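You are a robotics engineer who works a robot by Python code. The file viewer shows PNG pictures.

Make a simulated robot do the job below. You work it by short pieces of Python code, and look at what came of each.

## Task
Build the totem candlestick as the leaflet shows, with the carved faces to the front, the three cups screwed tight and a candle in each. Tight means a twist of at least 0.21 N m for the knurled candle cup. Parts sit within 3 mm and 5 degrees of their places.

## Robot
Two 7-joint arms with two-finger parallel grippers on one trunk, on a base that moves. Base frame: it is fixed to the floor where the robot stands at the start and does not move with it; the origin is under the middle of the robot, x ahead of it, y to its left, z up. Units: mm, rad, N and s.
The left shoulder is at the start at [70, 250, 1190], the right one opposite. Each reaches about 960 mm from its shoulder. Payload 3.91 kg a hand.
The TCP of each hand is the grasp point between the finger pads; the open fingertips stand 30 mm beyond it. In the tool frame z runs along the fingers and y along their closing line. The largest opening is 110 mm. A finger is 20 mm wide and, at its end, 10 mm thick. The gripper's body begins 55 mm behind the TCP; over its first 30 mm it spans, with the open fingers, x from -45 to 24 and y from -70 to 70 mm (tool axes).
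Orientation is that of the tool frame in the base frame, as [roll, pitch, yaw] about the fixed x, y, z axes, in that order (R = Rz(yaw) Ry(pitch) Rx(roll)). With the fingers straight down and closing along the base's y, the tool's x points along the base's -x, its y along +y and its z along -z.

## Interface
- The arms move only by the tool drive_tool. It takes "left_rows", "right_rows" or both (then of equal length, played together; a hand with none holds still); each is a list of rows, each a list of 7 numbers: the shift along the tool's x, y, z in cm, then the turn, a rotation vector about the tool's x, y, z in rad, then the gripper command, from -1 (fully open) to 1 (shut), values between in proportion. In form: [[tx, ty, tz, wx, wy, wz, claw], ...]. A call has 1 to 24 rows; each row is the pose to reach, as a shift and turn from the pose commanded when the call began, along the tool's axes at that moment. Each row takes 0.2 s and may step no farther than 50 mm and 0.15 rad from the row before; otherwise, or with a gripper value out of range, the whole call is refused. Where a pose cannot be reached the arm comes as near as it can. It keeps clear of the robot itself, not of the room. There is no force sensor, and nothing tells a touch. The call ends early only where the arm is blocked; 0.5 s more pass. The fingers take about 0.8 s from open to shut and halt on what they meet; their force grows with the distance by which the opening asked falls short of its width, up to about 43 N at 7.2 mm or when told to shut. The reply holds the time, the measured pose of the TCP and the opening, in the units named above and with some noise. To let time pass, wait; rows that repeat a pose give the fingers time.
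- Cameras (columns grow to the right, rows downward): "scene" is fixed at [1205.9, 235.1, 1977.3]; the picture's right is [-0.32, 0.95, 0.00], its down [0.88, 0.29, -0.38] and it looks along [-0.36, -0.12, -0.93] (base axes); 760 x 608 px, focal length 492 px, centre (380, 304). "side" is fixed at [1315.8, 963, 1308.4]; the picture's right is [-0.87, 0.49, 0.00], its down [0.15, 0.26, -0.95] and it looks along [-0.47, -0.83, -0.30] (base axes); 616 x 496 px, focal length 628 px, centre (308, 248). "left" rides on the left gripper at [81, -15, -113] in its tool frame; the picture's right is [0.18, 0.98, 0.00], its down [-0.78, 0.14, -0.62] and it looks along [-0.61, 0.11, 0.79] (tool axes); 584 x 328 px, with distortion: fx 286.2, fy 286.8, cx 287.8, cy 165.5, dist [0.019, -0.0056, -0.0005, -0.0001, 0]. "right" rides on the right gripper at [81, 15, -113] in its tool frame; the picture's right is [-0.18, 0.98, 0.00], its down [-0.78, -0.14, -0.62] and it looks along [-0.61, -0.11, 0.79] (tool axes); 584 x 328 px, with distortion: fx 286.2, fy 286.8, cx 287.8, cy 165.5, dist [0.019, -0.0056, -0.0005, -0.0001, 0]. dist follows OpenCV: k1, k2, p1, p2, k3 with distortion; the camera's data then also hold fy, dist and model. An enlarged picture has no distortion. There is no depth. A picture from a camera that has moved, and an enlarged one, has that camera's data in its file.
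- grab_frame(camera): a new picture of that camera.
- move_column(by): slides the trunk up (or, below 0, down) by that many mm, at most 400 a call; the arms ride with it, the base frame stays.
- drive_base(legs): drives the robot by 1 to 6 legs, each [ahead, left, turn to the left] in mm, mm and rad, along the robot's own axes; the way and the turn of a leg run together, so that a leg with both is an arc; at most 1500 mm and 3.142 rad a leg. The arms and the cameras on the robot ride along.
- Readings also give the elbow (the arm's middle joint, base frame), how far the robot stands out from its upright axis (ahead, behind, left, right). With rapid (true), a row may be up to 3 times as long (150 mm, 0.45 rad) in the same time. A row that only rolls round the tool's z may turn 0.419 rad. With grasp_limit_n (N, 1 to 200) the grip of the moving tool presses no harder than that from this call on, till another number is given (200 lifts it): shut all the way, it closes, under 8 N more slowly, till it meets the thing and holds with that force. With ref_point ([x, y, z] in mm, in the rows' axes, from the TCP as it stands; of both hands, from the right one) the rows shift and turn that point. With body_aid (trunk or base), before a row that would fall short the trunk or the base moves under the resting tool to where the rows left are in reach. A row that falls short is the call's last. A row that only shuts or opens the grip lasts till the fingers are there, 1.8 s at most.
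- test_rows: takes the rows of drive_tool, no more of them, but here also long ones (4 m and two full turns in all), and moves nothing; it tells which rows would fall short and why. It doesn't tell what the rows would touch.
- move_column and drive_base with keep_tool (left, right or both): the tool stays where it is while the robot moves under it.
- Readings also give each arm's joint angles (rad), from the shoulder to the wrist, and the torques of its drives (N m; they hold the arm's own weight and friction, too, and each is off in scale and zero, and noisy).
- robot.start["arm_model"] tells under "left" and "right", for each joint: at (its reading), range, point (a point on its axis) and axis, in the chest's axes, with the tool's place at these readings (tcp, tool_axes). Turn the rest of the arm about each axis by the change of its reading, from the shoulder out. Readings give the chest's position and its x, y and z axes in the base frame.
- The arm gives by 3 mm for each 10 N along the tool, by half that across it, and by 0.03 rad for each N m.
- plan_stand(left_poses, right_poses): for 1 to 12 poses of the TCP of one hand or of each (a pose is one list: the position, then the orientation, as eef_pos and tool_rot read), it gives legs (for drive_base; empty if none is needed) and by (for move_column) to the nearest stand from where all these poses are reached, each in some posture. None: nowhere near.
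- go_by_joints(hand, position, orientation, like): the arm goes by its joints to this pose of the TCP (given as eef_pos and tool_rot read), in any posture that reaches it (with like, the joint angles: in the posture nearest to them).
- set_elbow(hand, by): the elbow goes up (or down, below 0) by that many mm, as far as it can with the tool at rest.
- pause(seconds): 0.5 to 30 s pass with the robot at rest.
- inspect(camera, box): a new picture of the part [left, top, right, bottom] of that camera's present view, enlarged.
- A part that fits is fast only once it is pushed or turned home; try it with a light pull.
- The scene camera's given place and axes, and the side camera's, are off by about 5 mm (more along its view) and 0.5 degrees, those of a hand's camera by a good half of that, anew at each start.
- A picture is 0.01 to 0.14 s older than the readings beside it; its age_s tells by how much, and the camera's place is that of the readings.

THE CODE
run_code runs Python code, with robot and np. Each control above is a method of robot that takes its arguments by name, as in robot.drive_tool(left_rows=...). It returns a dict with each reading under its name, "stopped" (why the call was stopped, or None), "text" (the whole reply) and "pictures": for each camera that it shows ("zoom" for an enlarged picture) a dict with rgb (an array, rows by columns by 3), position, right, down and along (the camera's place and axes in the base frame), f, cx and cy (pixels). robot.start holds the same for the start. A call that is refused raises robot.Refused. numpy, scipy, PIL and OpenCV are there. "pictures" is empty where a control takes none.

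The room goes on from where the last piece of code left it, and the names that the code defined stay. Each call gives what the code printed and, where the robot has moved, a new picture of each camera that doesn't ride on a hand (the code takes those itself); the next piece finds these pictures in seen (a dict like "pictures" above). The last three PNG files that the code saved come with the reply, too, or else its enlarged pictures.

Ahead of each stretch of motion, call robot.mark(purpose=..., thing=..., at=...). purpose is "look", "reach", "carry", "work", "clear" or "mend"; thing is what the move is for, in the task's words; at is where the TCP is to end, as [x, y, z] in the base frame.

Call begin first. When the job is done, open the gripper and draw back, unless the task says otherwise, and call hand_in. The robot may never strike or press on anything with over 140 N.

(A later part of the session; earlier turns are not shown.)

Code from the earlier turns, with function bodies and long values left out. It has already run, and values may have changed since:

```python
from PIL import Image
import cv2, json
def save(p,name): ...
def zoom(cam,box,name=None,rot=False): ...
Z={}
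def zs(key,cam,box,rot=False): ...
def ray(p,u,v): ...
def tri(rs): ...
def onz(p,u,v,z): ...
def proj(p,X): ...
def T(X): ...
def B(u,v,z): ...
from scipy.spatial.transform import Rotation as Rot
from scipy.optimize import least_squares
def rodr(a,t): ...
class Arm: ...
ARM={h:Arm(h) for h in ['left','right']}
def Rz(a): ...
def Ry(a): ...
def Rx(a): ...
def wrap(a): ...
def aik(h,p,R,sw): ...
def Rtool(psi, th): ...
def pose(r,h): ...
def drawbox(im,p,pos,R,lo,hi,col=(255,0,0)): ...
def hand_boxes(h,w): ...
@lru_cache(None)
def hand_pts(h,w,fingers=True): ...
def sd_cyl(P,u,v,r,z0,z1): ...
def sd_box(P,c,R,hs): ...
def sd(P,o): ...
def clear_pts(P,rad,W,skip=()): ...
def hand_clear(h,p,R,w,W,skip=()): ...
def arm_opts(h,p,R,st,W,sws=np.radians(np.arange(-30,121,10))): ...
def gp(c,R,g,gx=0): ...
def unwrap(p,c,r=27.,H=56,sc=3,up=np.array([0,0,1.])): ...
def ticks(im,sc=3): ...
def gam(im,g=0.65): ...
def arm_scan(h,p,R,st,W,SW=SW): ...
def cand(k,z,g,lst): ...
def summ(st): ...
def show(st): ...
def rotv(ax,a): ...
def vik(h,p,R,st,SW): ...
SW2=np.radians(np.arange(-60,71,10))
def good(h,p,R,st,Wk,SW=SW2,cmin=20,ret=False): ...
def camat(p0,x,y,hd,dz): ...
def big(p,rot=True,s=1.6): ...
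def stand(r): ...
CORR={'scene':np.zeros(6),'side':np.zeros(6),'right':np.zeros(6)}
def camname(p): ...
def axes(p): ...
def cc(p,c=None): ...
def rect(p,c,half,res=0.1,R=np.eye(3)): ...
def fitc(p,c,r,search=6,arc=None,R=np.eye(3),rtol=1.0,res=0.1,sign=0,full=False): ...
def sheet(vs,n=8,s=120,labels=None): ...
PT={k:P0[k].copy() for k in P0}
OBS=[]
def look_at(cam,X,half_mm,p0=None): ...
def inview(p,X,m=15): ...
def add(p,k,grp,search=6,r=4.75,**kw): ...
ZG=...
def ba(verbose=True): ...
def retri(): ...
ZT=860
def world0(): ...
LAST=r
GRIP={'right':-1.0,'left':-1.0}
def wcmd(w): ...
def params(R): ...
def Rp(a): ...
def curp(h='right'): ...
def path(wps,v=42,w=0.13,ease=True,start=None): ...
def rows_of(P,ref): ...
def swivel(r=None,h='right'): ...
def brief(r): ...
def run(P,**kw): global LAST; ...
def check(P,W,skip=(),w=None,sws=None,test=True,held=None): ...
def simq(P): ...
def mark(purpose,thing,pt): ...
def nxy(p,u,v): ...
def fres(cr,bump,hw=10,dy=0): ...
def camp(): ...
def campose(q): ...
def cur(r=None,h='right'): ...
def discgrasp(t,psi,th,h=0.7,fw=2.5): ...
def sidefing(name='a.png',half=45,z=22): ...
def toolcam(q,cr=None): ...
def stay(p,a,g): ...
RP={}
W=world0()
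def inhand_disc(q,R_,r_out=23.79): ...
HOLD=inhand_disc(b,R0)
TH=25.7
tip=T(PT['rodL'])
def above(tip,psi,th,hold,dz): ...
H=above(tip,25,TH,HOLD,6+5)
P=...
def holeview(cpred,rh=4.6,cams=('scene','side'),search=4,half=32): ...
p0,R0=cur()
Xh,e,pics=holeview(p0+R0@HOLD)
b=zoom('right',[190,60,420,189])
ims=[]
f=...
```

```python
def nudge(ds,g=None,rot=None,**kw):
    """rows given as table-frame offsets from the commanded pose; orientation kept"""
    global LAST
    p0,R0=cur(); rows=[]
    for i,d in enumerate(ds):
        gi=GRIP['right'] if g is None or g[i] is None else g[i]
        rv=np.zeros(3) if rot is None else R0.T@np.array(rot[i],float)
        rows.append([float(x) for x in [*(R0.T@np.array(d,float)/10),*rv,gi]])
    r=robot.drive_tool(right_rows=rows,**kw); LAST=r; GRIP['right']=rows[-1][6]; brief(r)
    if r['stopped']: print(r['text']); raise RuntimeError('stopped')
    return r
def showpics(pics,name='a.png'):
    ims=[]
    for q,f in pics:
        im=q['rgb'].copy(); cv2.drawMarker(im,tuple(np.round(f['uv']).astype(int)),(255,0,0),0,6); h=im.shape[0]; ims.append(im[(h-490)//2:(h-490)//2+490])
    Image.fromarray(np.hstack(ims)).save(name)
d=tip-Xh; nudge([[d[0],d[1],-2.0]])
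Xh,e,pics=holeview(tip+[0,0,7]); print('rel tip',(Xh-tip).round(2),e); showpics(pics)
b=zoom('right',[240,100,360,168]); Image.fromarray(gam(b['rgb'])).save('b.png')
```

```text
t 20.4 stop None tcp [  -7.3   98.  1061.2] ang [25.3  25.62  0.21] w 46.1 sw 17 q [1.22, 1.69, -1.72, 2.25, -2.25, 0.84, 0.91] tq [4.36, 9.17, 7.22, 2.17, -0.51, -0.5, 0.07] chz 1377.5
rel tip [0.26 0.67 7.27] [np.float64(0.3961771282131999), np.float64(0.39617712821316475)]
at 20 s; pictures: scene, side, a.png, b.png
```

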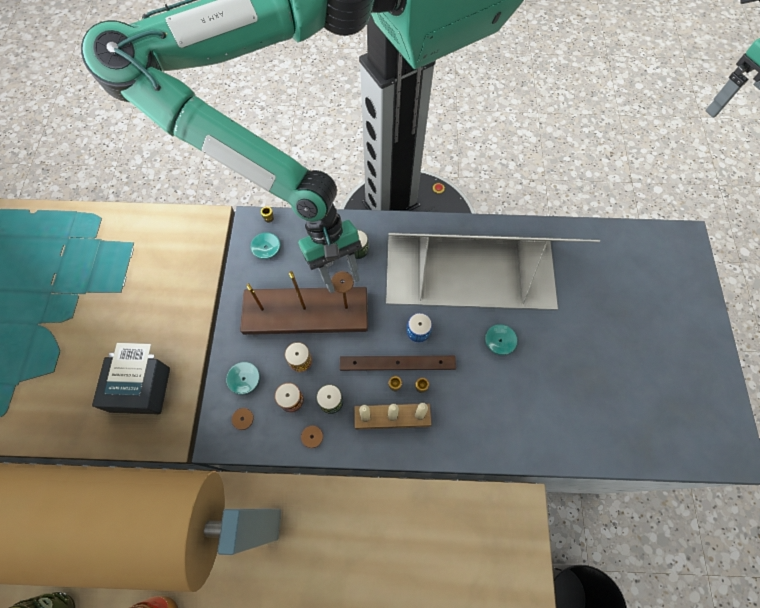

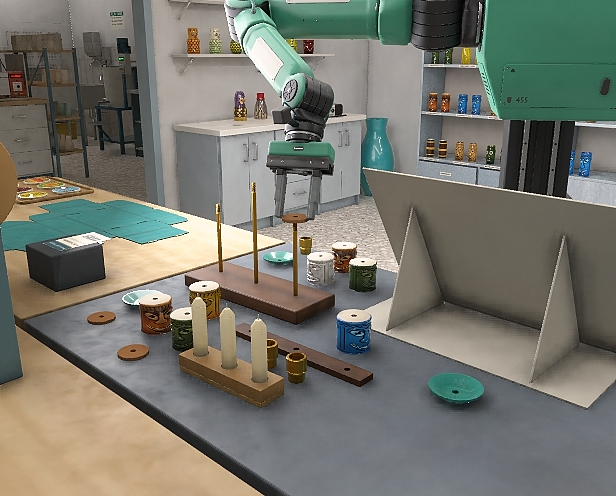

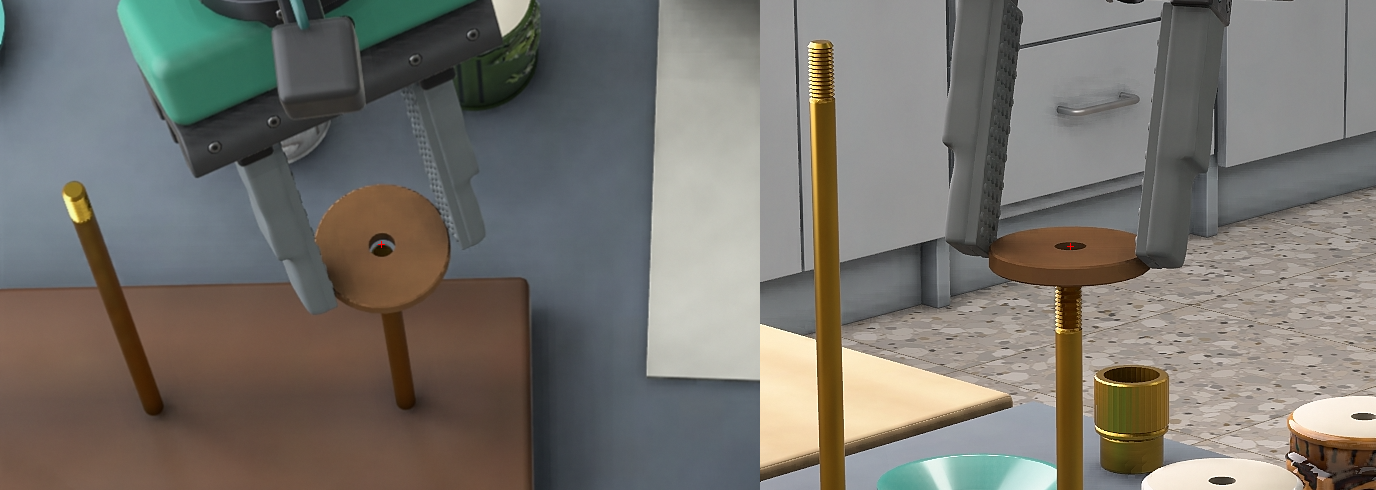

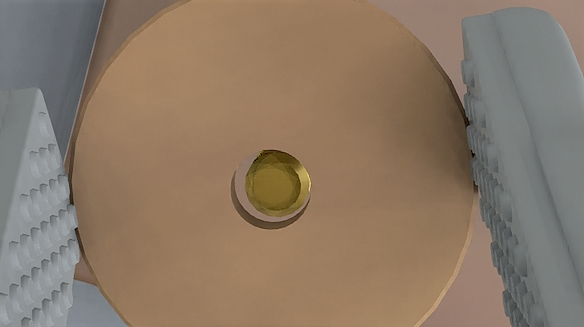

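```python
nudge([[-0.1,-0.4,z] for z in (-3,-8,-18,-35,-55,-65)])
p0,R0=cur(); print((p0+R0@HOLD-tip).round(2))
def views(X,half=40,name='a.png'):
    qs=[look_at(cam,B(*X),half) for cam in ('scene','side')]
    Image.fromarray(np.hstack([q['rgb'][(q['rgb'].shape[0]-490)//2:][:490] for q in qs])).save(name); return qs
def outer(qs,c,r,search=3,arcs=(None,None),rtol=1.0):
    rs=[];fs=[]
    for q,a in zip(qs,arcs):
        f=fitc(cc(q),B(*c),r,search,arc=a,rtol=rtol); rs.append(ray(cc(q),*f['uv'])); fs.append(f)
    X,e=tri(rs); return T(X),e,fs
qs=views(p0+R0@HOLD+[0,0,25],55)
b=zoom('right',[190,60,420,189]); Image.fromarray(gam(b['rgb'])).save('b.png'); print(inhand_disc(b,R0))
def rodcheck(ks=('rodR','rodM','rodL')):
    """shift of the rod tips in the fixed cameras against the reference enlargements (mm)"""
    out={}
    for k in ks:
        o=[]
        for cam in ('scene','side'):
            q0=RP[cam,k]; q=look_at(cam,REF[k],10); a=proj(cc(q0),REF[k]); b_=proj(cc(q),REF[k])
            t=cv2.getRectSubPix(q0['rgb'],(31,31),(float(a[0]),float(a[1]+6))); s=cv2.getRectSubPix(q['rgb'],(91,91),(float(b_[0]),float(b_[1]+6)))
            m=cv2.matchTemplate(s,t,cv2.TM_CCOEFF_NORMED); j,i=np.unravel_index(m.argmax(),m.shape); sc=((REF[k]-q['position'])@q['along'])/q['f']
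            o.append(((np.array([i,j])-30)*sc).round(2).tolist()+[round(float(m.max()),2)])
        out[k]=o
    print(out)
REF={k:PT[k].copy() for k in ('rodR','rodM','rodL')}
rodcheck()
```

```text
t 22.0 stop None tcp [ -7.7  96.3 994.9] ang [25.26 25.67  0.18] w 46.1 sw 23 q [1.13, 1.6, -1.81, 2.16, -2.45, 0.73, 1.07] tq [5.59, 10.44, 7.02, 2.6, -0.39, -0.24, 0.01] chz 1377.5
[  1.47  -1.77 -57.92]
[-4.86382552  1.1122571  25.18533511]
{'rodR': [[0.0, 0.0, 0.98], [0.0, 0.0, 0.95]], 'rodM': [[0.0, 0.0, 0.98], [0.0, 0.0, 0.98]], 'rodL': [[0.35, 0.0, 0.8], [0.0, 0.0, 0.84]]}
at 22 s; pictures: scene, side, a.png, b.png
```

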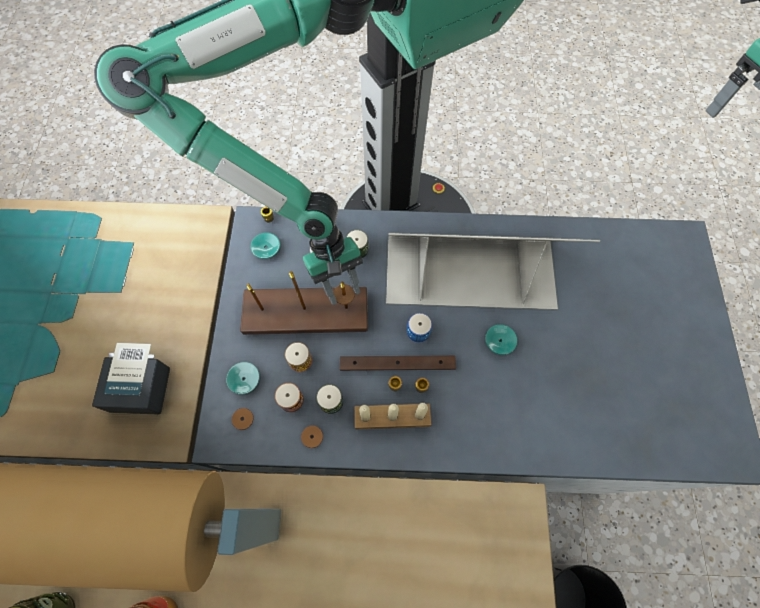

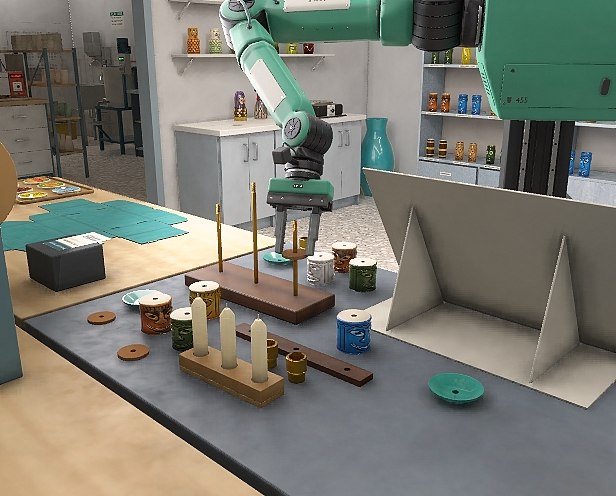

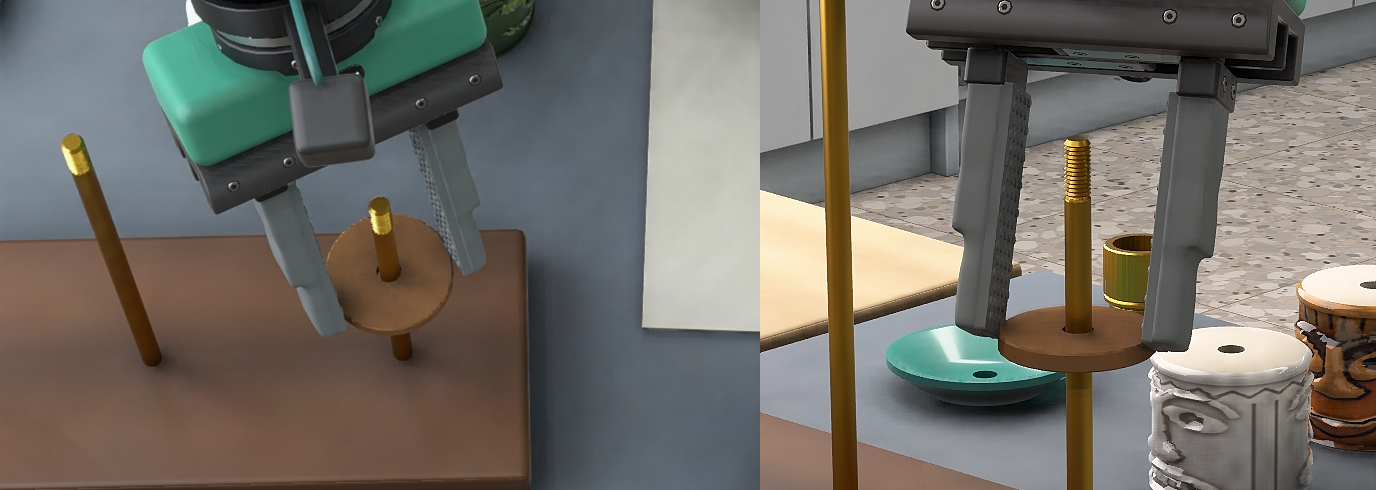

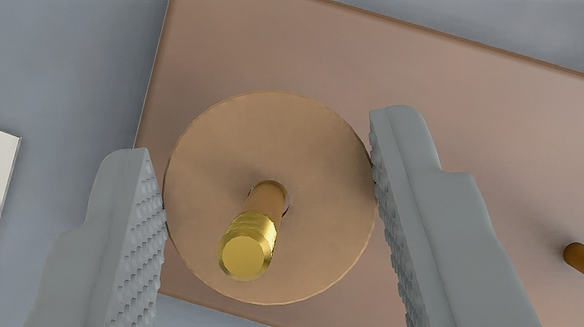

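```python
nudge([[-0.2,0.5,z] for z in (-18,-42,-63,-72,-74.7)])
p0,R0=cur(); print((p0+R0@HOLD).round(2))
qs=views(p0+R0@HOLD+[0,0,0],30)
b=robot.grab_frame(camera='right')['pictures']['right']; save(b,'b.png')
```

```text
t 23.5 stop None tcp [ -8.4  98.3 920.4] ang [25.2  25.64  0.27] w 46.1 sw 30 q [0.99, 1.46, -1.85, 2.02, -2.69, 0.63, 1.29] tq [6.98, 13.7, 6.22, 3.14, -0.34, -0.13, 0.01] chz 1384.4
[ -1.99 100.25 895.93]
at 23 s; pictures: scene, side, a.png, b.png
```

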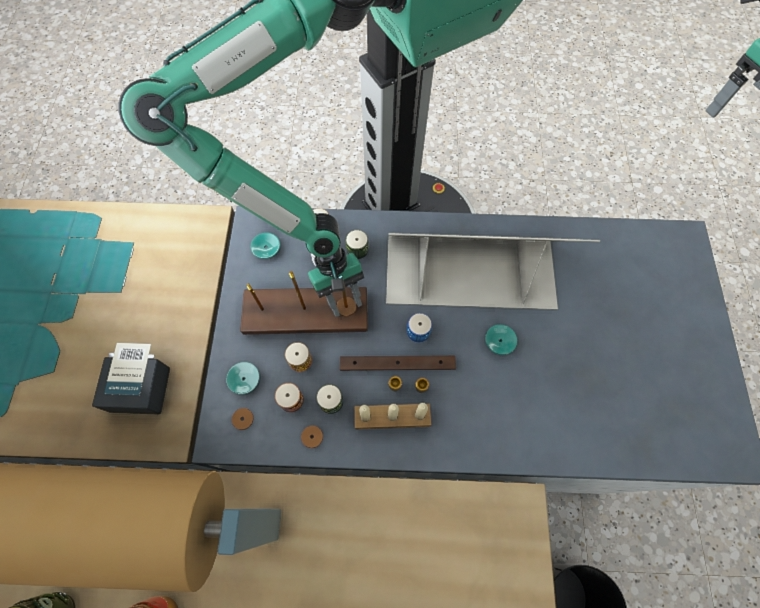

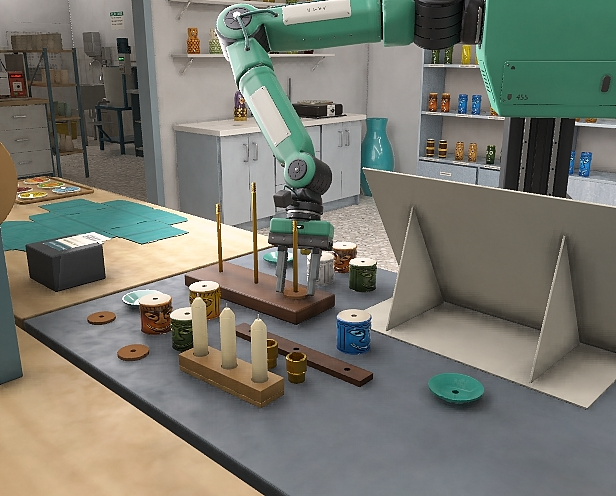

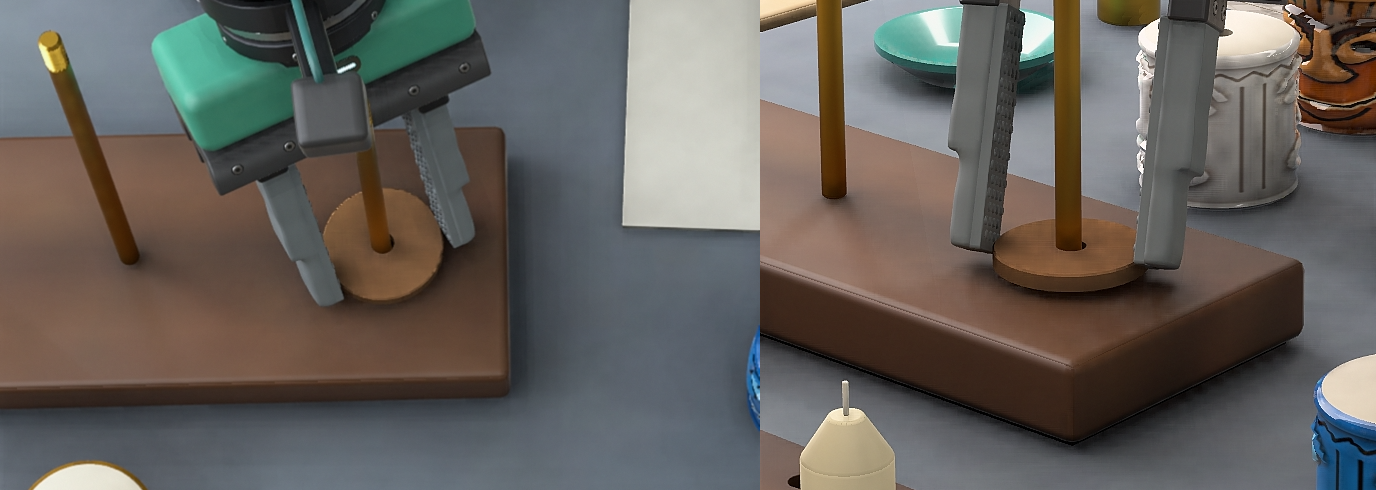

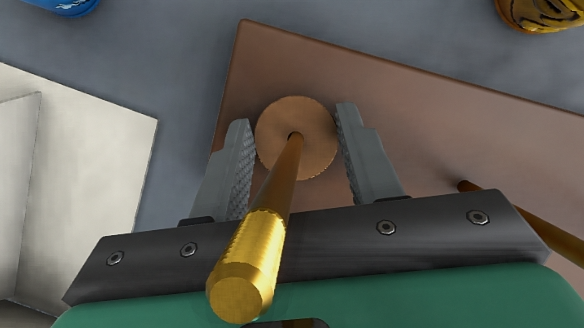

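```python
def sim(P,W,skip=(),q=None,verbose=True):
    st=stand(LAST); Rc=Rz(np.radians(st[2])); c=np.array([st[0],st[1],st[3]]); q=np.array(LAST['right_joint angles'] if q is None else q); A=ARM['right']
    best=(1e9,None,0); mg=(1e9,0,0); dq=0; emax=0; t=np.linspace(0,1,12)[:,None]; rad=np.r_[np.full(12,62),np.linspace(55,46,12)]; q6=9
    for i,(p,R,g,_) in enumerate(P):
        q0=q; q,e=A.ik(Rc.T@(p-c),Rc.T@R,q); emax=max(emax,e); dq=max(dq,np.abs(q-q0).max()); q6=min(q6,q[5])
        pts=A.fk(q)[2]@Rc.T+c; S,E,Wr=pts[1],pts[3],pts[5]
        x=clear_pts(np.vstack([S+(E-S)*t,E+(Wr-E)*t]),rad,W,skip); best=min(best,(round(x[0],1),x[1],i))
        m=np.minimum(q-A.rng[:,0],A.rng[:,1]-q); mg=min(mg,(round(m.min(),2),int(m.argmin())+1,i))
    if verbose: print('arm clearance',best,'joint margin',mg,'max step %.2f err %.4f min q6 %.2f'%(dq,emax,q6),'end q',q.round(2).tolist(),'elbow',E.round())
    return q
def check(P,W,skip=(),w=None,test=True,held=None,q=None):
    hc=[hand_clear('right',p,R,int(w or round(55*(1-g)/2)*2),W,skip) for p,R,g,_ in P]; i=int(np.argmin([x[0] for x in hc]))
    print(len(P),'rows; hand clearance %.1f %s at row %d;'%(hc[i][0],hc[i][1],i),[int(x[0]) for x in hc])
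    if held:
        (cpos,rad,h0,h1)=held; a=np.linspace(0,2*np.pi,24,endpoint=False); cl=[]
        for j,(p,R,g,_) in enumerate(P):
            c=p+R@cpos; Q=np.vstack([np.c_[c[0]+rad*np.cos(a),c[1]+rad*np.sin(a),a*0+c[2]+z] for z in np.linspace(h0,h1,4)]+[np.c_[c[0]+rad*.5*np.cos(a),c[1]+rad*.5*np.sin(a),a*0+c[2]+h0],c+[0,0,h0]])
            cl.append(clear_pts(Q,0,W,skip))
        print('held clearance',min(cl),[int(x[0]) for x in cl])
    qe=sim(P,W,skip,q)
    if test and q is None and len(P)<=24: print(robot.test_rows(right_rows=[[float(x) for x in row] for row in rows_of(P,cur())])['text'])
    return qe
W['discL']=('c',tip[0],tip[1],24,ZT+29,ZT+35)
p0,a0=curp(); G2=discgrasp(T(PT['disc2']),3,26,h=0.5); print(G2)
GRIP0=GRIP['right']; GRIP['right']=wcmd(66)
P=path([(p0+[-6,-3,50],(25,26),None),(p0+[5,0,150],(22,26),None),(np.array([120,70,1085.]),(12,26),None),(G2+[-8,0,120],(3,26),None),(G2+[0,0,22],(3,26),None)])
GRIP['right']=GRIP0
check(P,W,skip=('discL',)); print(np.array([np.r_[x[0],x[3]] for x in P]).round())
print(hand_clear('right',G2,Rtool(3,26),66,W,skip=('disc2',)))
```

```text
[287.92052217  24.57921452 891.84753286]
15 rows; hand clearance 13.4 rodL at row 0; [13, 20, 28, 28, 36, 55, 69, 94, 92, 74, 65, 66, 48, 31, 18]
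arm clearance (np.float64(59.0), 'rodM', 0) joint margin (np.float64(0.22), 5, 0) max step 0.16 err 0.0001 min q6 0.59 end q [1.05, 1.08, -1.64, 0.98, -1.76, 0.59, 0.56] elbow [ -90.  -87. 1282.]
every row is in reach
[[ -12.   96.  942.   25.]
 [ -14.   95.  983.   25.]
 [ -12.   97. 1024.   24.]
 [  -6.   98. 1064.   23.]
 [  29.   92. 1079.   19.]
 [  68.   83. 1083.   16.]
 [ 108.   73. 1085.   13.]
 [ 147.   63. 1083.   10.]
 [ 185.   52. 1074.    8.]
 [ 222.   41. 1060.    6.]
 [ 257.   30. 1041.    4.]
 [ 280.   25. 1009.    3.]
 [ 286.   25.  969.    3.]
 [ 288.   25.  928.    3.]
 [ 288.   25.  914.    3.]]
(np.float64(6.651679749404889), 'green2')
at 23 s; pictures: scene, side
```

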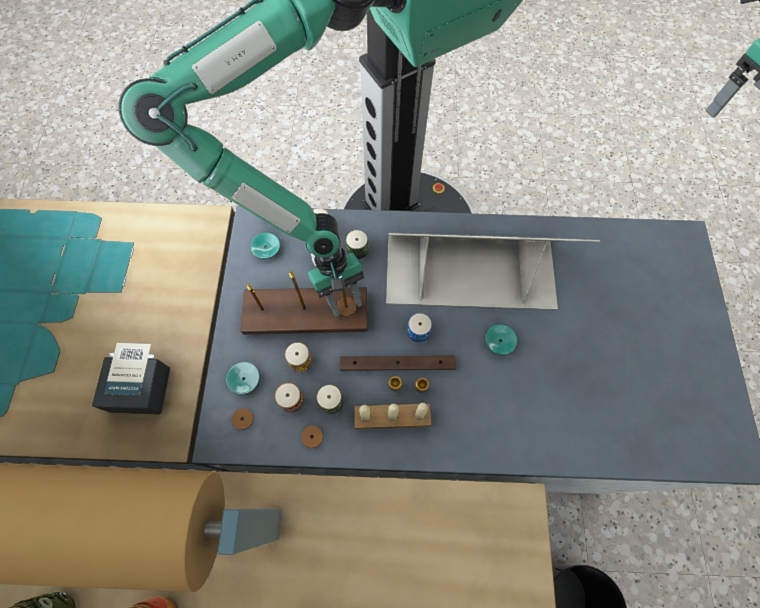

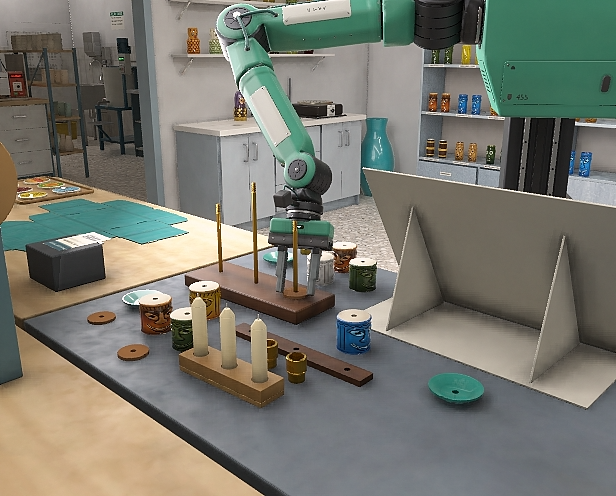

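```python
def release(w,wps,thing,W,skip=(),**kw):
    p0,a0=curp(); g0=GRIP['right']; GRIP['right']=wcmd(w)
    P=[(p0,Rp(a0),wcmd(w),a0[0])]+path(wps,**kw); GRIP['right']=g0
    check(P,W,skip=skip,test=False); mark('clear',thing,P[-1][0]); return run(P)
release(66,[(p0+[-6,-3,50],(25,26),None),(p0+[2,-1,150],(23,26),None)],'wooden disc',W,skip=('discL',))
def obs_hand(ks,grp,search=4):
    q0=camp(); vs=[]
    for k in ks:
        if not inview(q0,PT[k],20): print(k,'not in view'); continue
        q=look_at('right',PT[k],14,q0); rod=k.startswith('rod')
        f=fitc(cc(q),PT[k],3.05 if rod else (4.75 if k.startswith('bar') else 4.6),search,sign=0 if rod else 1,rtol=0.35 if rod else 0.8); OBS.append((q,k,f['uv'],grp)); vs.append(f['vis']); print(len(OBS)-1,k,(T(f['X'])-T(PT[k])).round(2),round(f['r'],2),round(f['e'],3))
    return vs
Image.fromarray(camp()['rgb']).save('a.png')
vs=obs_hand(['rodL','rodM','blue','yellow','barR'],'r5')
P=path([(np.array([120,70,1088.]),(12,26),None),(G2+[-8,0,120],(3,26),None),(G2+[0,0,22],(3,26),None)])
check(P,W,test=False); mark('reach','second wooden disc',G2); run(P)
Image.fromarray(np.vstack([np.array(Image.open('a.png')),camp()['rgb']])).save('a.png')
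vs+=obs_hand(['disc2'],'r6'); Image.fromarray(sheet(vs,6,150)).save('b.png')
```

```text
6 rows; hand clearance -1.2 board at row 0; [-1, 13, 18, 28, 28, 29]
arm clearance (np.float64(51.1), 'rodM', 0) joint margin (np.float64(0.18), 5, 0) max step 0.12 err 0.0001 min q6 0.63 end q [1.18, 1.68, -1.68, 2.25, -2.27, 0.87, 0.97] elbow [-237. -237. 1392.]
t 25.3 stop None tcp [  -6.5   96.8 1072.2] ang [22.95 25.85  0.04] w 66.4 sw 16 q [1.16, 1.7, -1.62, 2.27, -2.23, 0.88, 0.95] tq [4.22, 9.23, 7.13, 1.54, -0.64, -0.6, 0.1] chz 1374.6
56 rodL [ 0.39 -0.03  0.  ] 3.38 0.106
57 rodM [ 0.57 -1.03  0.  ] 2.92 0.052
58 blue [ 0.94 -0.58  0.  ] 4.69 0.006
59 yellow [ 1.06 -0.93  0.  ] 4.7 0.004
barR not in view
12 rows; hand clearance 18.4 disc2 at row 11; [29, 53, 61, 81, 106, 87, 71, 66, 64, 46, 31, 18]
arm clearance (np.float64(63.8), 'rodM', 11) joint margin (np.float64(0.29), 4, 0) max step 0.15 err 0.0000 min q6 0.62 end q [1.04, 1.09, -1.59, 1.01, -1.79, 0.62, 0.56] elbow [ -93.  -93. 1273.]
t 28.8 stop None tcp [288.5  23.5 914.4] ang [ 2.87 26.18 -0.09] w 66.4 sw 19 q [1.04, 1.11, -1.57, 1.03, -1.81, 0.62, 0.58] tq [13.31, 14.25, 6.95, -0.72, -0.34, -0.66, 0.06] chz 1375.1
60 disc2 [-0.3  -0.62  0.  ] 4.73 0.005
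at 29 s; pictures: scene, side, a.png, b.png
```

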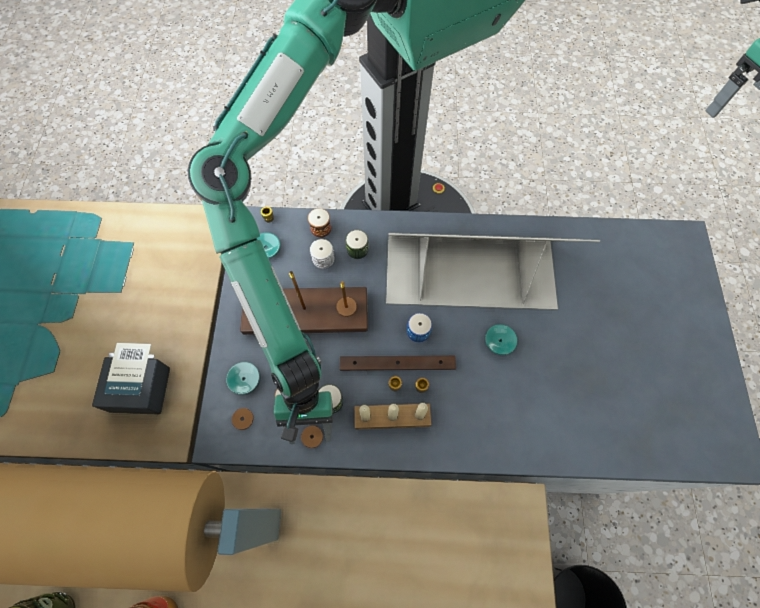

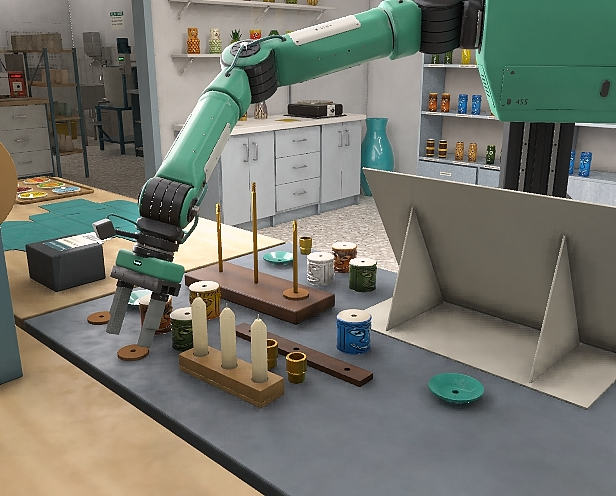

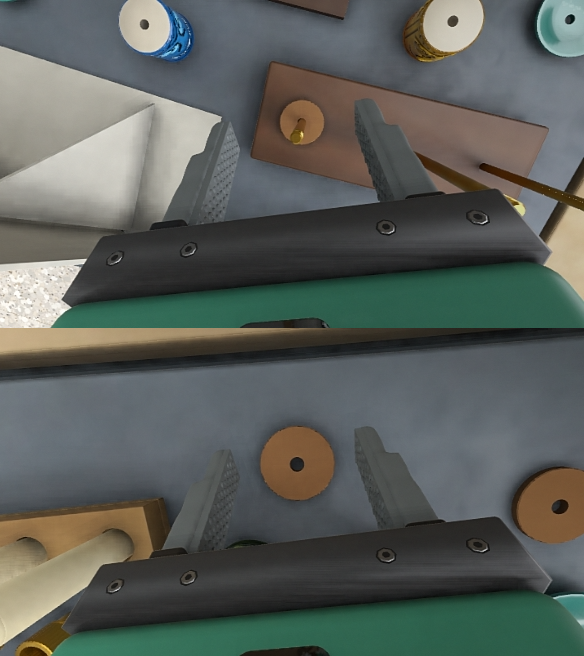

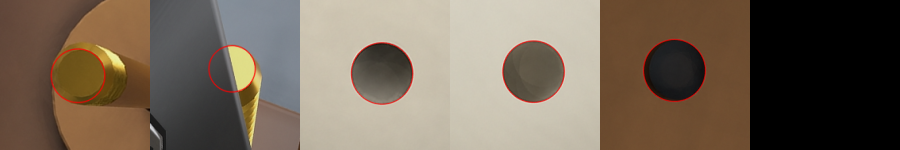

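```python
OBS=[o for i,o in enumerate(OBS) if i not in(56,57)]
vs=obs_hand(['disc1'],'r6')
DIST=[('rodR','rodL',200.),('barR','barL',200.)]
def ba(verbose=True):
    names=sorted({o[1] for o in OBS}); groups=sorted({o[3] for o in OBS if o[3] not in('scene','side')})
    cams=['scene','side','right']; n0=18; n1=n0+6*len(groups)
    x0=np.r_[np.concatenate([CORR[c] for c in cams]),np.zeros(6*len(groups)),np.concatenate([PT[k] for k in names])]
    ci=np.array([cams.index(camname(o[0])) for o in OBS]); gi=np.array([groups.index(o[3]) if o[3] in groups else -1 for o in OBS]); pi=np.array([names.index(o[1]) for o in OBS])
    M=np.array([axes(o[0]) for o in OBS]); C=np.array([o[0]['position'] for o in OBS],float)
    xy=np.array([[(o[2][0]-o[0]['cx'])/o[0]['f'],(o[2][1]-o[0]['cy'])/o[0].get('fy',o[0]['f'])] for o in OBS])
    def res(x,raw=False):
        c=x[:18].reshape(3,6)[ci]; G=np.vstack([x[n0:n1].reshape(-1,6),np.zeros(6)]); c=c+G[gi]; P=x[n1:].reshape(-1,3)
        Y=np.einsum('nji,nj->ni',M,P[pi]-C)-c[:,:3]; Y=Rot.from_rotvec(-c[:,3:]).apply(Y)
        e=(Y[:,:2]/Y[:,2:]-xy)*Y[:,2:]
        if raw: return e
        pr=[x[0:3]/[5,5,8],x[3:6]/0.009,x[6:9]/[5,5,8],x[9:12]/0.009,x[12:15]/3,x[15:18]/0.005,(G[:-1]/[0.7,0.7,0.7,0.001,0.001,0.001]).ravel()]
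        for ks in ZG.values():
            z=np.array([P[names.index(k),2] for k in ks if k in names]); pr.append((z-z.mean())/0.05)
        pr.append([(np.linalg.norm(P[names.index(a)]-P[names.index(b)])-d)/0.15 for a,b,d in DIST])
        pr.append((P-x0[n1:].reshape(-1,3)).ravel()/100)
        return np.r_[(e/0.06).ravel(),np.concatenate(pr)]
    s=least_squares(res,x0,x_scale='jac',loss='soft_l1',f_scale=2.5); x=s.x
    for i,c in enumerate(cams): CORR[c]=x[6*i:6*i+6]
    cov=np.linalg.inv(s.jac.T@s.jac); sg=np.sqrt(np.diag(cov))
    for i,k in enumerate(names): PT[k]=x[n1+3*i:n1+3*i+3]
    e=res(x,True)
    if verbose:
        for i,c in enumerate(cams): print(c,CORR[c][:3].round(2),CORR[c][3:].round(4),'+-',sg[6*i:6*i+3].round(1),sg[6*i+3:6*i+6].round(4))
        for i,g in enumerate(groups): print(g,x[n0+6*i:n0+6*i+3].round(2),x[n0+6*i+3:n0+6*i+6].round(4))
        print('rms',np.sqrt((e**2).mean()).round(3),[(i,OBS[i][1],OBS[i][3],e[i].round(2)) for i in np.where(np.abs(e).max(1)>0.2)[0]])
        if verbose>1:
            for i,k in enumerate(names): print(k,T(PT[k]).round(1),sg[n1+3*i:n1+3*i+3].round(1))
p0,R0=cur(); b=zoom('right',[190,60,420,189])
tc=toolcam(b); f=fitc(tc,R0.T@(T(PT['disc2'])-p0),23.79,4,R=R0.T,rtol=1.5); X=tc['position']+(f['X']-tc['position'])*23.79/f['r']
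print('disc in tool',X,'move by',R0@(X-np.array([-4.6,1.1,24.7])))
ba(2)
print('BA says', G2-p0, discgrasp(T(PT['disc2']),3,26,h=0.5)-p0)
```

```text
59 disc1 [-0.78 -2.33  0.  ] 4.73 0.008
disc in tool [-15.97637125   0.56343502  45.80960122] move by [ -0.91761727   0.45810491 -23.96399605]
scene [ 0.4  -1.63 -3.36] [ 0.0046 -0.0008 -0.0092] +- [1.  1.  1.5] [0.0006 0.0009 0.0019]
side [-0.61 -3.85  5.48] [0.0047 0.0005 0.0015] +- [2.  1.6 0.7] [0.0002 0.002  0.0006]
right [-3.16 -1.54  1.58] [-0.003  -0.0004 -0.0031] +- [0.6 0.7 1.5] [0.0009 0.0014 0.0018]
r1 [ 0.24  0.45 -0.06] [-0.001   0.0001 -0.    ]
r2 [-0.43 -0.49  0.2 ] [ 0.0006  0.0001 -0.0009]
r3 [ 0.24 -0.15 -0.74] [0.0003 0.0001 0.0009]
r4 [-0.18  0.17  0.02] [-0.0001 -0.0001 -0.    ]
r5 [-0.11  0.12 -0.18] [-0.     -0.0001  0.    ]
r6 [ 0.08 -0.18  0.89] [ 0.0001 -0.0002 -0.0001]
rms 0.021 []
barL [131.  319.3 870.9] [0.5 0.4 1.6]
barM [130.  219.3 870.9] [0.4 0.4 1.6]
barR [129.  119.3 870.9] [0.4 0.4 1.6]
blue [ 51.9 271.9 916. ] [0.4 0.4 1.6]
brown1 [-238.7   30.1  916. ] [0.6 0.6 1.6]
brown2 [211.7 -24.7 916. ] [0.5 0.6 1.6]
disc1 [ 252.1 -131.5  867. ] [0.6 0.8 1.6]
disc2 [293.9  24.9 867. ] [0.4 0.7 1.6]
disc3 [ 36.9 352.5 867. ] [0.4 0.4 1.6]
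dish1 [-183.7 -109.9  866. ] [0.8 0.5 1.6]
dish2 [ 161.  -136.7  866. ] [0.7 0.6 1.6]
dish3 [ 79.  465.8 866. ] [0.6 0.4 1.6]
green1 [-173.6  126.2  916. ] [0.5 0.5 1.6]
green2 [216.7  65.7 916. ] [0.4 0.6 1.6]
rodL [  -2.6   99.8 1029.7] [0.4 0.4 1.6]
rodM [-1.9000e+00  1.0000e-01  1.0847e+03] [0.5 0.4 1.6]
rodR [  -1.1 -100.1 1029.7] [0.7 0.4 1.6]
white [-148.3   38.9  916. ] [0.6 0.5 1.6]
yellow [118.5  -8.4 916. ] [0.5 0.5 1.6]
BA says [ -0.59855891   1.05265427 -22.54704206] [ -1.26977555   1.06867857 -22.54704206]
at 29 s; pictures: 162_zoom.png, 163_zoom.png
```

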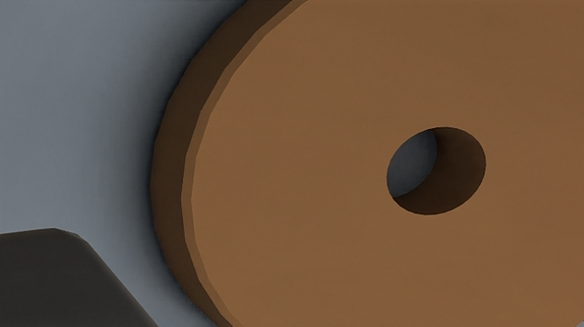

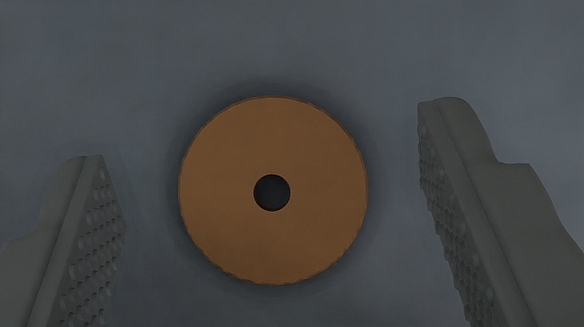

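```python
ZT=861; retri(); W=world0(); W.pop('disc3'); W.pop('disc2')
TIP={k:T(PT[k]) for k in ('rodR','rodM','rodL')}
def stack(k,name,rad,h0,h1): W[name]=('c',TIP[k][0],TIP[k][1],rad,ZB+h0,ZB+h1)
ZB=ZT+28.8; stack('rodL','discL',24,0,6)
d=np.array([-1.1,0.7,-23.5])
nudge([d*[1,1,0.5],d*[1,1,0.9],d,d],g=[None,None,None,1.0],grasp_limit_n=20)
p0,R0=cur(); b=zoom('right',[190,60,420,189]); HOLD=inhand_disc(b,R0,23.75); print(HOLD); save(b,'b.png')
TH=float(params(R0)[1]); tip=TIP['rodR']
H=above(tip,10,TH,HOLD,6+5)
P=path([(p0+[2,0,80],(3,TH),None),(np.array([215,-25,1050.]),(5,TH),None),(np.array([60,-92,1088.]),(10,TH),None),(H+[0,0,12],(10,TH),None),(H,(10,TH),None)])
q=check(P,W,w=46,held=(HOLD,24,-6,0))
P2=[stay(H-[0,0,z],(10,TH),1) for z in range(10,146,15)]; check(P2,W,w=46,q=q,skip=('board',))
```

```text
footR [-1.000e-01 -9.940e+01  8.902e+02] [0.2 0.2]
footM [-1.200e+00  2.000e-01  8.898e+02] [0.3 0.3]
footL [ -1.8 100.5 890.1] [0.3 0.3]
cup1 [-270.5 -107.8  897.8] [0.2 0.2]
cup3 [188.3 271.7 897.6] [0.2 0.2]
cup2 [183.4 211.6 898. ] [0.7 0.7]
can1 [255.9 143.8 974.3] [0.1 0.1]
can2 [255.  203.8 974.5] [0.1 0.1]
can3 [254.2 263.8 974.6] [0. 0.]
t 31.3 stop None tcp [287.3  24.2 890.6] ang [ 2.83 26.22 -0.  ] w 46.3 sw 20 q [1.0, 1.07, -1.57, 0.98, -1.79, 0.58, 0.56] tq [12.12, 14.38, 5.66, -0.7, -0.15, -0.36, 0.1] chz 1375.1
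[-5.00650635  0.3584398  24.33861795]
13 rows; hand clearance 19.1 rodR at row 12; [25, 44, 60, 74, 90, 106, 107, 91, 73, 62, 45, 25, 19]
held clearance (np.float64(4.999999999999773), 'rodR') [36, 37, 54, 72, 91, 107, 120, 125, 90, 56, 28, 18, 4]
arm clearance (np.float64(60.9), 'rodM', 0) joint margin (np.float64(0.43), 4, 11) max step 0.13 err 0.0001 min q6 0.59 end q [1.12, 2.02, -1.73, 2.07, -2.0, 0.59, 0.65] elbow [-357. -269. 1441.]
every row is in reach
10 rows; hand clearance 10.0 rodR at row 6; [18, 18, 18, 18, 18, 12, 10, 10, 10, 10]
arm clearance (np.float64(59.3), 'rodR', 9) joint margin (np.float64(0.31), 5, 9) max step 0.08 err 0.0000 min q6 0.36 end q [1.28, 1.77, -2.21, 1.86, -2.55, 0.36, 1.18] elbow [-274. -253. 1381.]
at 31 s; pictures: scene, side, b.png
```

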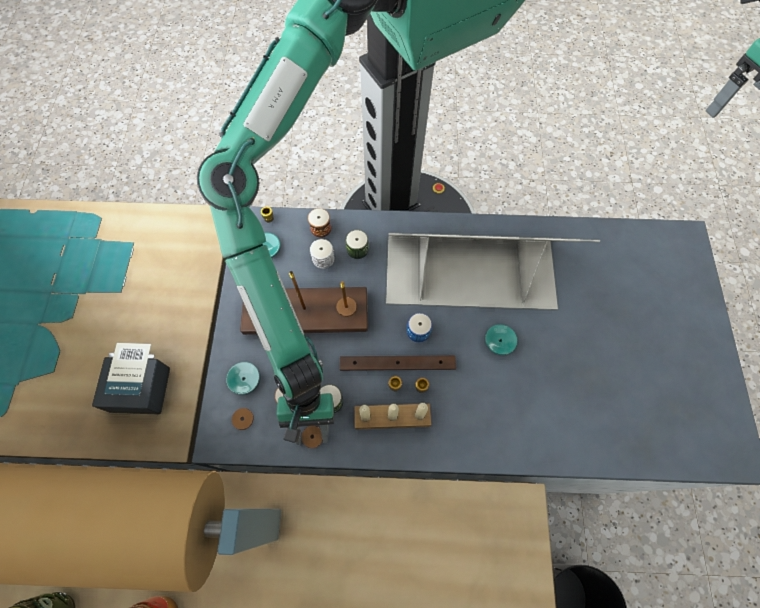

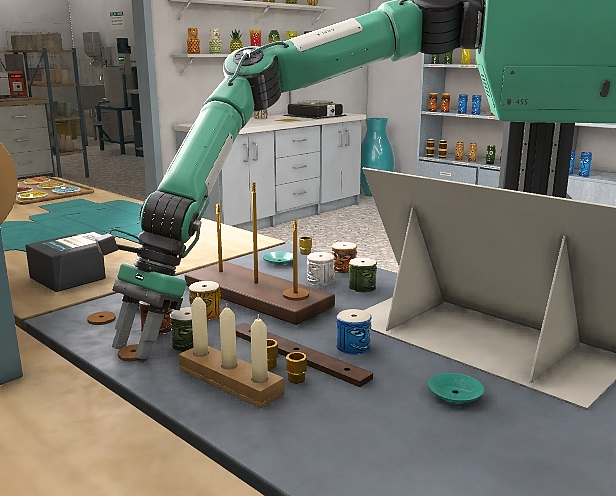

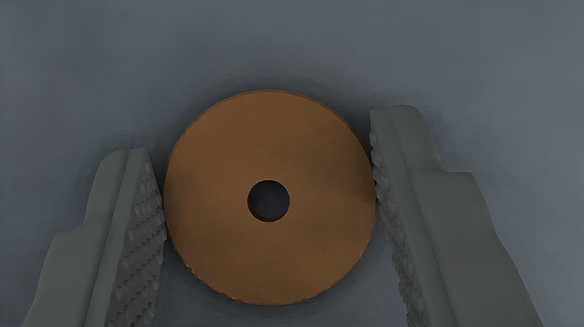

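```python
H=above(tip,3,TH,HOLD,6+4.5)
P=path([(p0+[2,0,80],(3,TH),None),(np.array([215,-25,1050.]),(3,TH),None),(np.array([60,-92,1088.]),(3,TH),None),(H+[0,0,12],(3,TH),None),(H,(3,TH),None)])
mark('carry','second wooden disc onto the right rod',above([tip[0],tip[1],ZB],3,TH,HOLD,6)); run(P)
def holeview(cpred,rh=4.65,cams=('scene','side'),search=4,half=32,sign=(0,1)):
    X=B(*cpred); rs=[]; pics=[]
    for cam,sg in zip(cams,sign):
        q=look_at(cam,X,half); f=fitc(cc(q),X,rh,search if cam=='scene' else search+8,sign=sg,rtol=0.45 if cam=='scene' else 1.8); rs.append(ray(cc(q),*f['uv'])); pics.append((q,f))
    Xn,e=tri(rs); return T(Xn),np.round(e,2),pics
def handalign(tip,hold,ztop,name='b.png',box=(240,100,360,168),rh=4.7):
    """hole of the held part against the rod tip, both from the hand camera; ztop: height of the hole's rim"""
    p0,R0=cur(); q=zoom('right',list(box)); tc=toolcam(q); fh=fitc(tc,hold,rh,1.5,R=R0.T,rtol=0.4)
    ft=fitc(tc,fh['X']+R0.T@[0,0,tip[2]-ztop],3.05,3,R=R0.T,rtol=0.25)
    d=R0@(fh['X']-ft['X']); print('hand: hole - tip',d.round(2),'r',round(fh['r'],2),round(ft['r'],2),'e',round(ft['e'],3))
    Image.fromarray(np.hstack([gam(q['rgb']),cv2.resize(gam(fh['vis']),(q['rgb'].shape[0],)*2),cv2.resize(gam(ft['vis']),(q['rgb'].shape[0],)*2)])).save(name); return d
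p0,R0=cur(); Xh,e,pics=holeview(p0+R0@HOLD); print('pred',(p0+R0@HOLD-tip).round(2),'tri',(Xh-tip).round(2),e); showpics(pics)
dh=handalign(tip,HOLD,Xh[2])
```

```text
t 34.5 stop None tcp [  -5.7 -100.7 1065. ] ang [ 2.77 26.2   0.05] w 46.3 sw 27 q [1.14, 2.02, -1.74, 2.09, -2.1, 0.64, 0.85] tq [-0.22, 11.96, 7.81, 0.5, -0.4, -0.55, 0.04] chz 1377.3
pred [ 1.69 -0.58 11.27] tri [ 1.77 -0.51 10.57] [0.07 0.07]
hand: hole - tip [-0.32  0.22 10.57] r 4.67 3.27 e 0.064
at 35 s; pictures: scene, side, a.png, b.png
```

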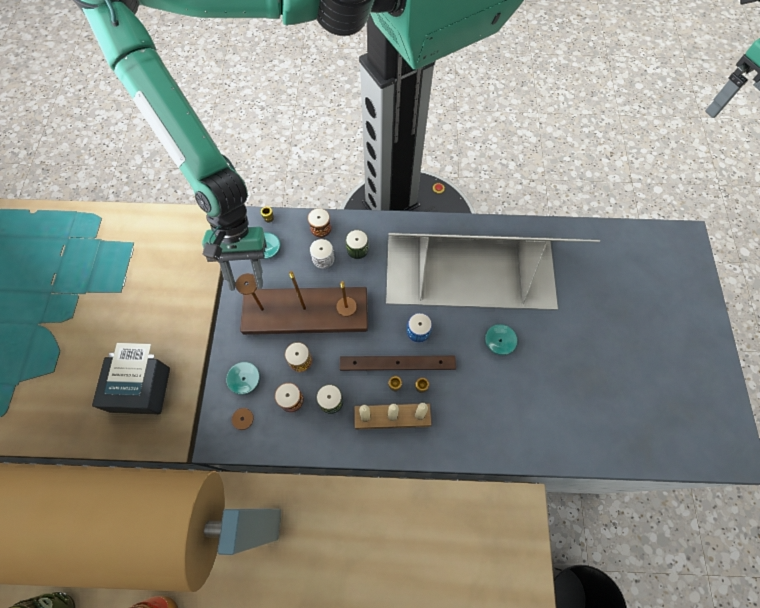

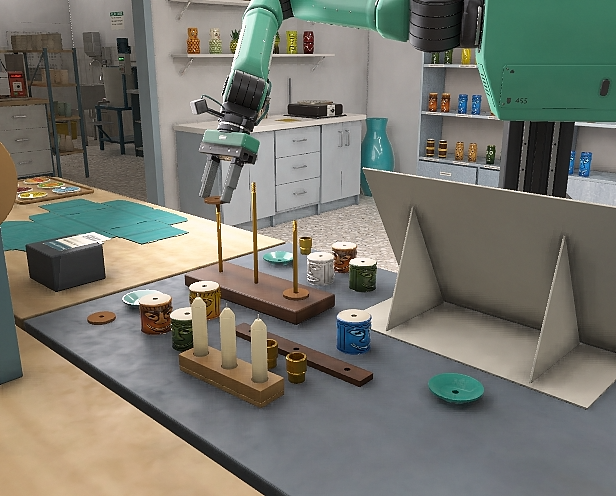

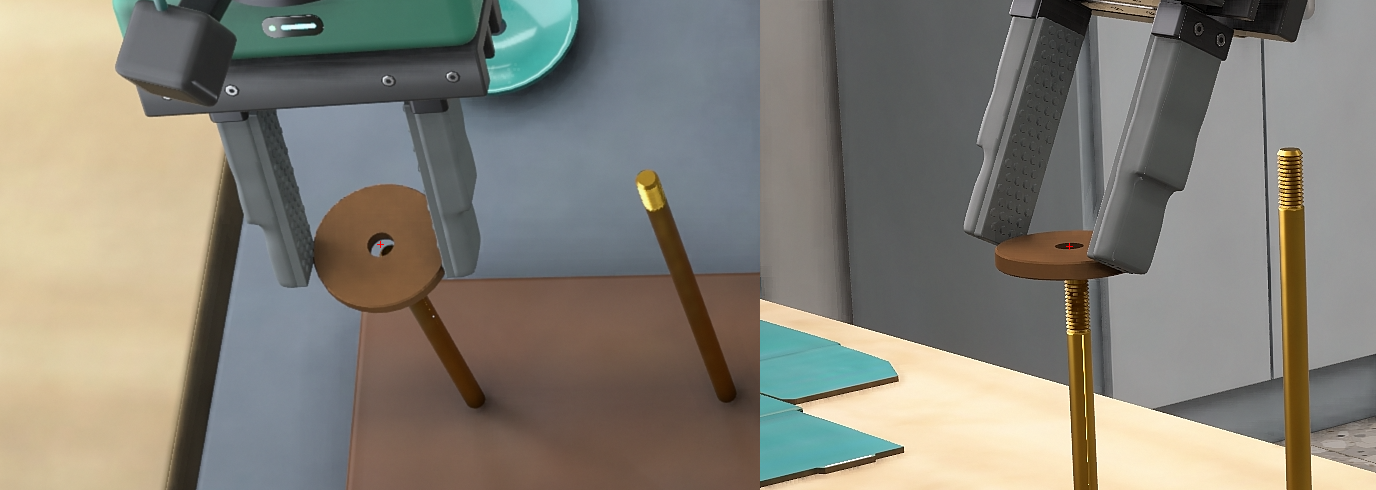

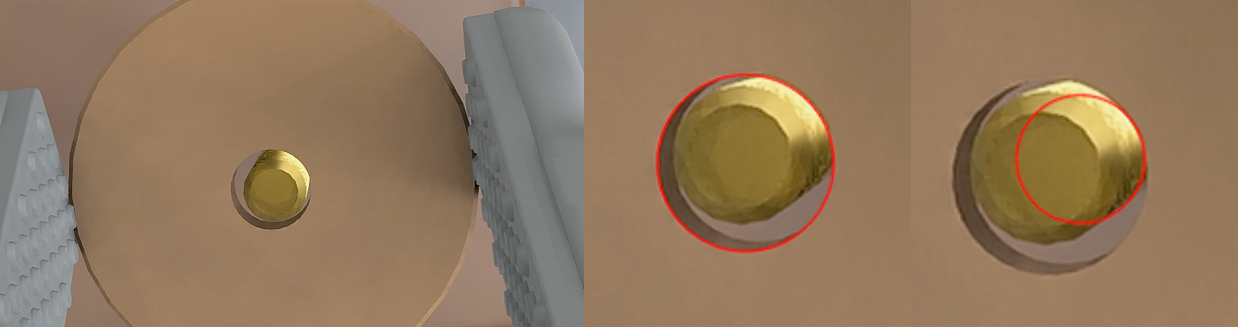

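```python
nudge([[-1.65,0.4,z] for z in (-2,-5,-9,-18,-35,-50)])
p0,R0=cur(); print((p0+R0@HOLD-tip).round(2))
b=zoom('right',[240,100,360,168]); Image.fromarray(gam(b['rgb'])).save('b.png')
print(inhand_disc(zoom('right',[190,60,420,189]),R0,23.75))
qs=views(p0+R0@HOLD+[0,0,0],25); rodcheck()
```

```text
t 36.2 stop None tcp [  -7.7 -101.8 1015. ] ang [ 2.780e+00  2.623e+01 -1.000e-02] w 46.3 sw 31 q [1.18, 1.95, -1.88, 2.04, -2.26, 0.57, 0.98] tq [0.95, 10.61, 6.72, 1.02, -0.46, -0.31, 0.07] chz 1376.1
[ -0.25  -1.73 -38.78]
[-5.24686042  0.44817423 24.67507014]
{'rodR': [[0.0, 0.0, 0.68], [0.0, 0.0, 0.8]], 'rodM': [[0.0, 0.0, 0.97], [0.31, 8.57, 0.58]], 'rodL': [[0.0, 0.0, 0.85], [0.0, 0.0, 0.96]]}
at 36 s; pictures: scene, side, b.png, a.png
```

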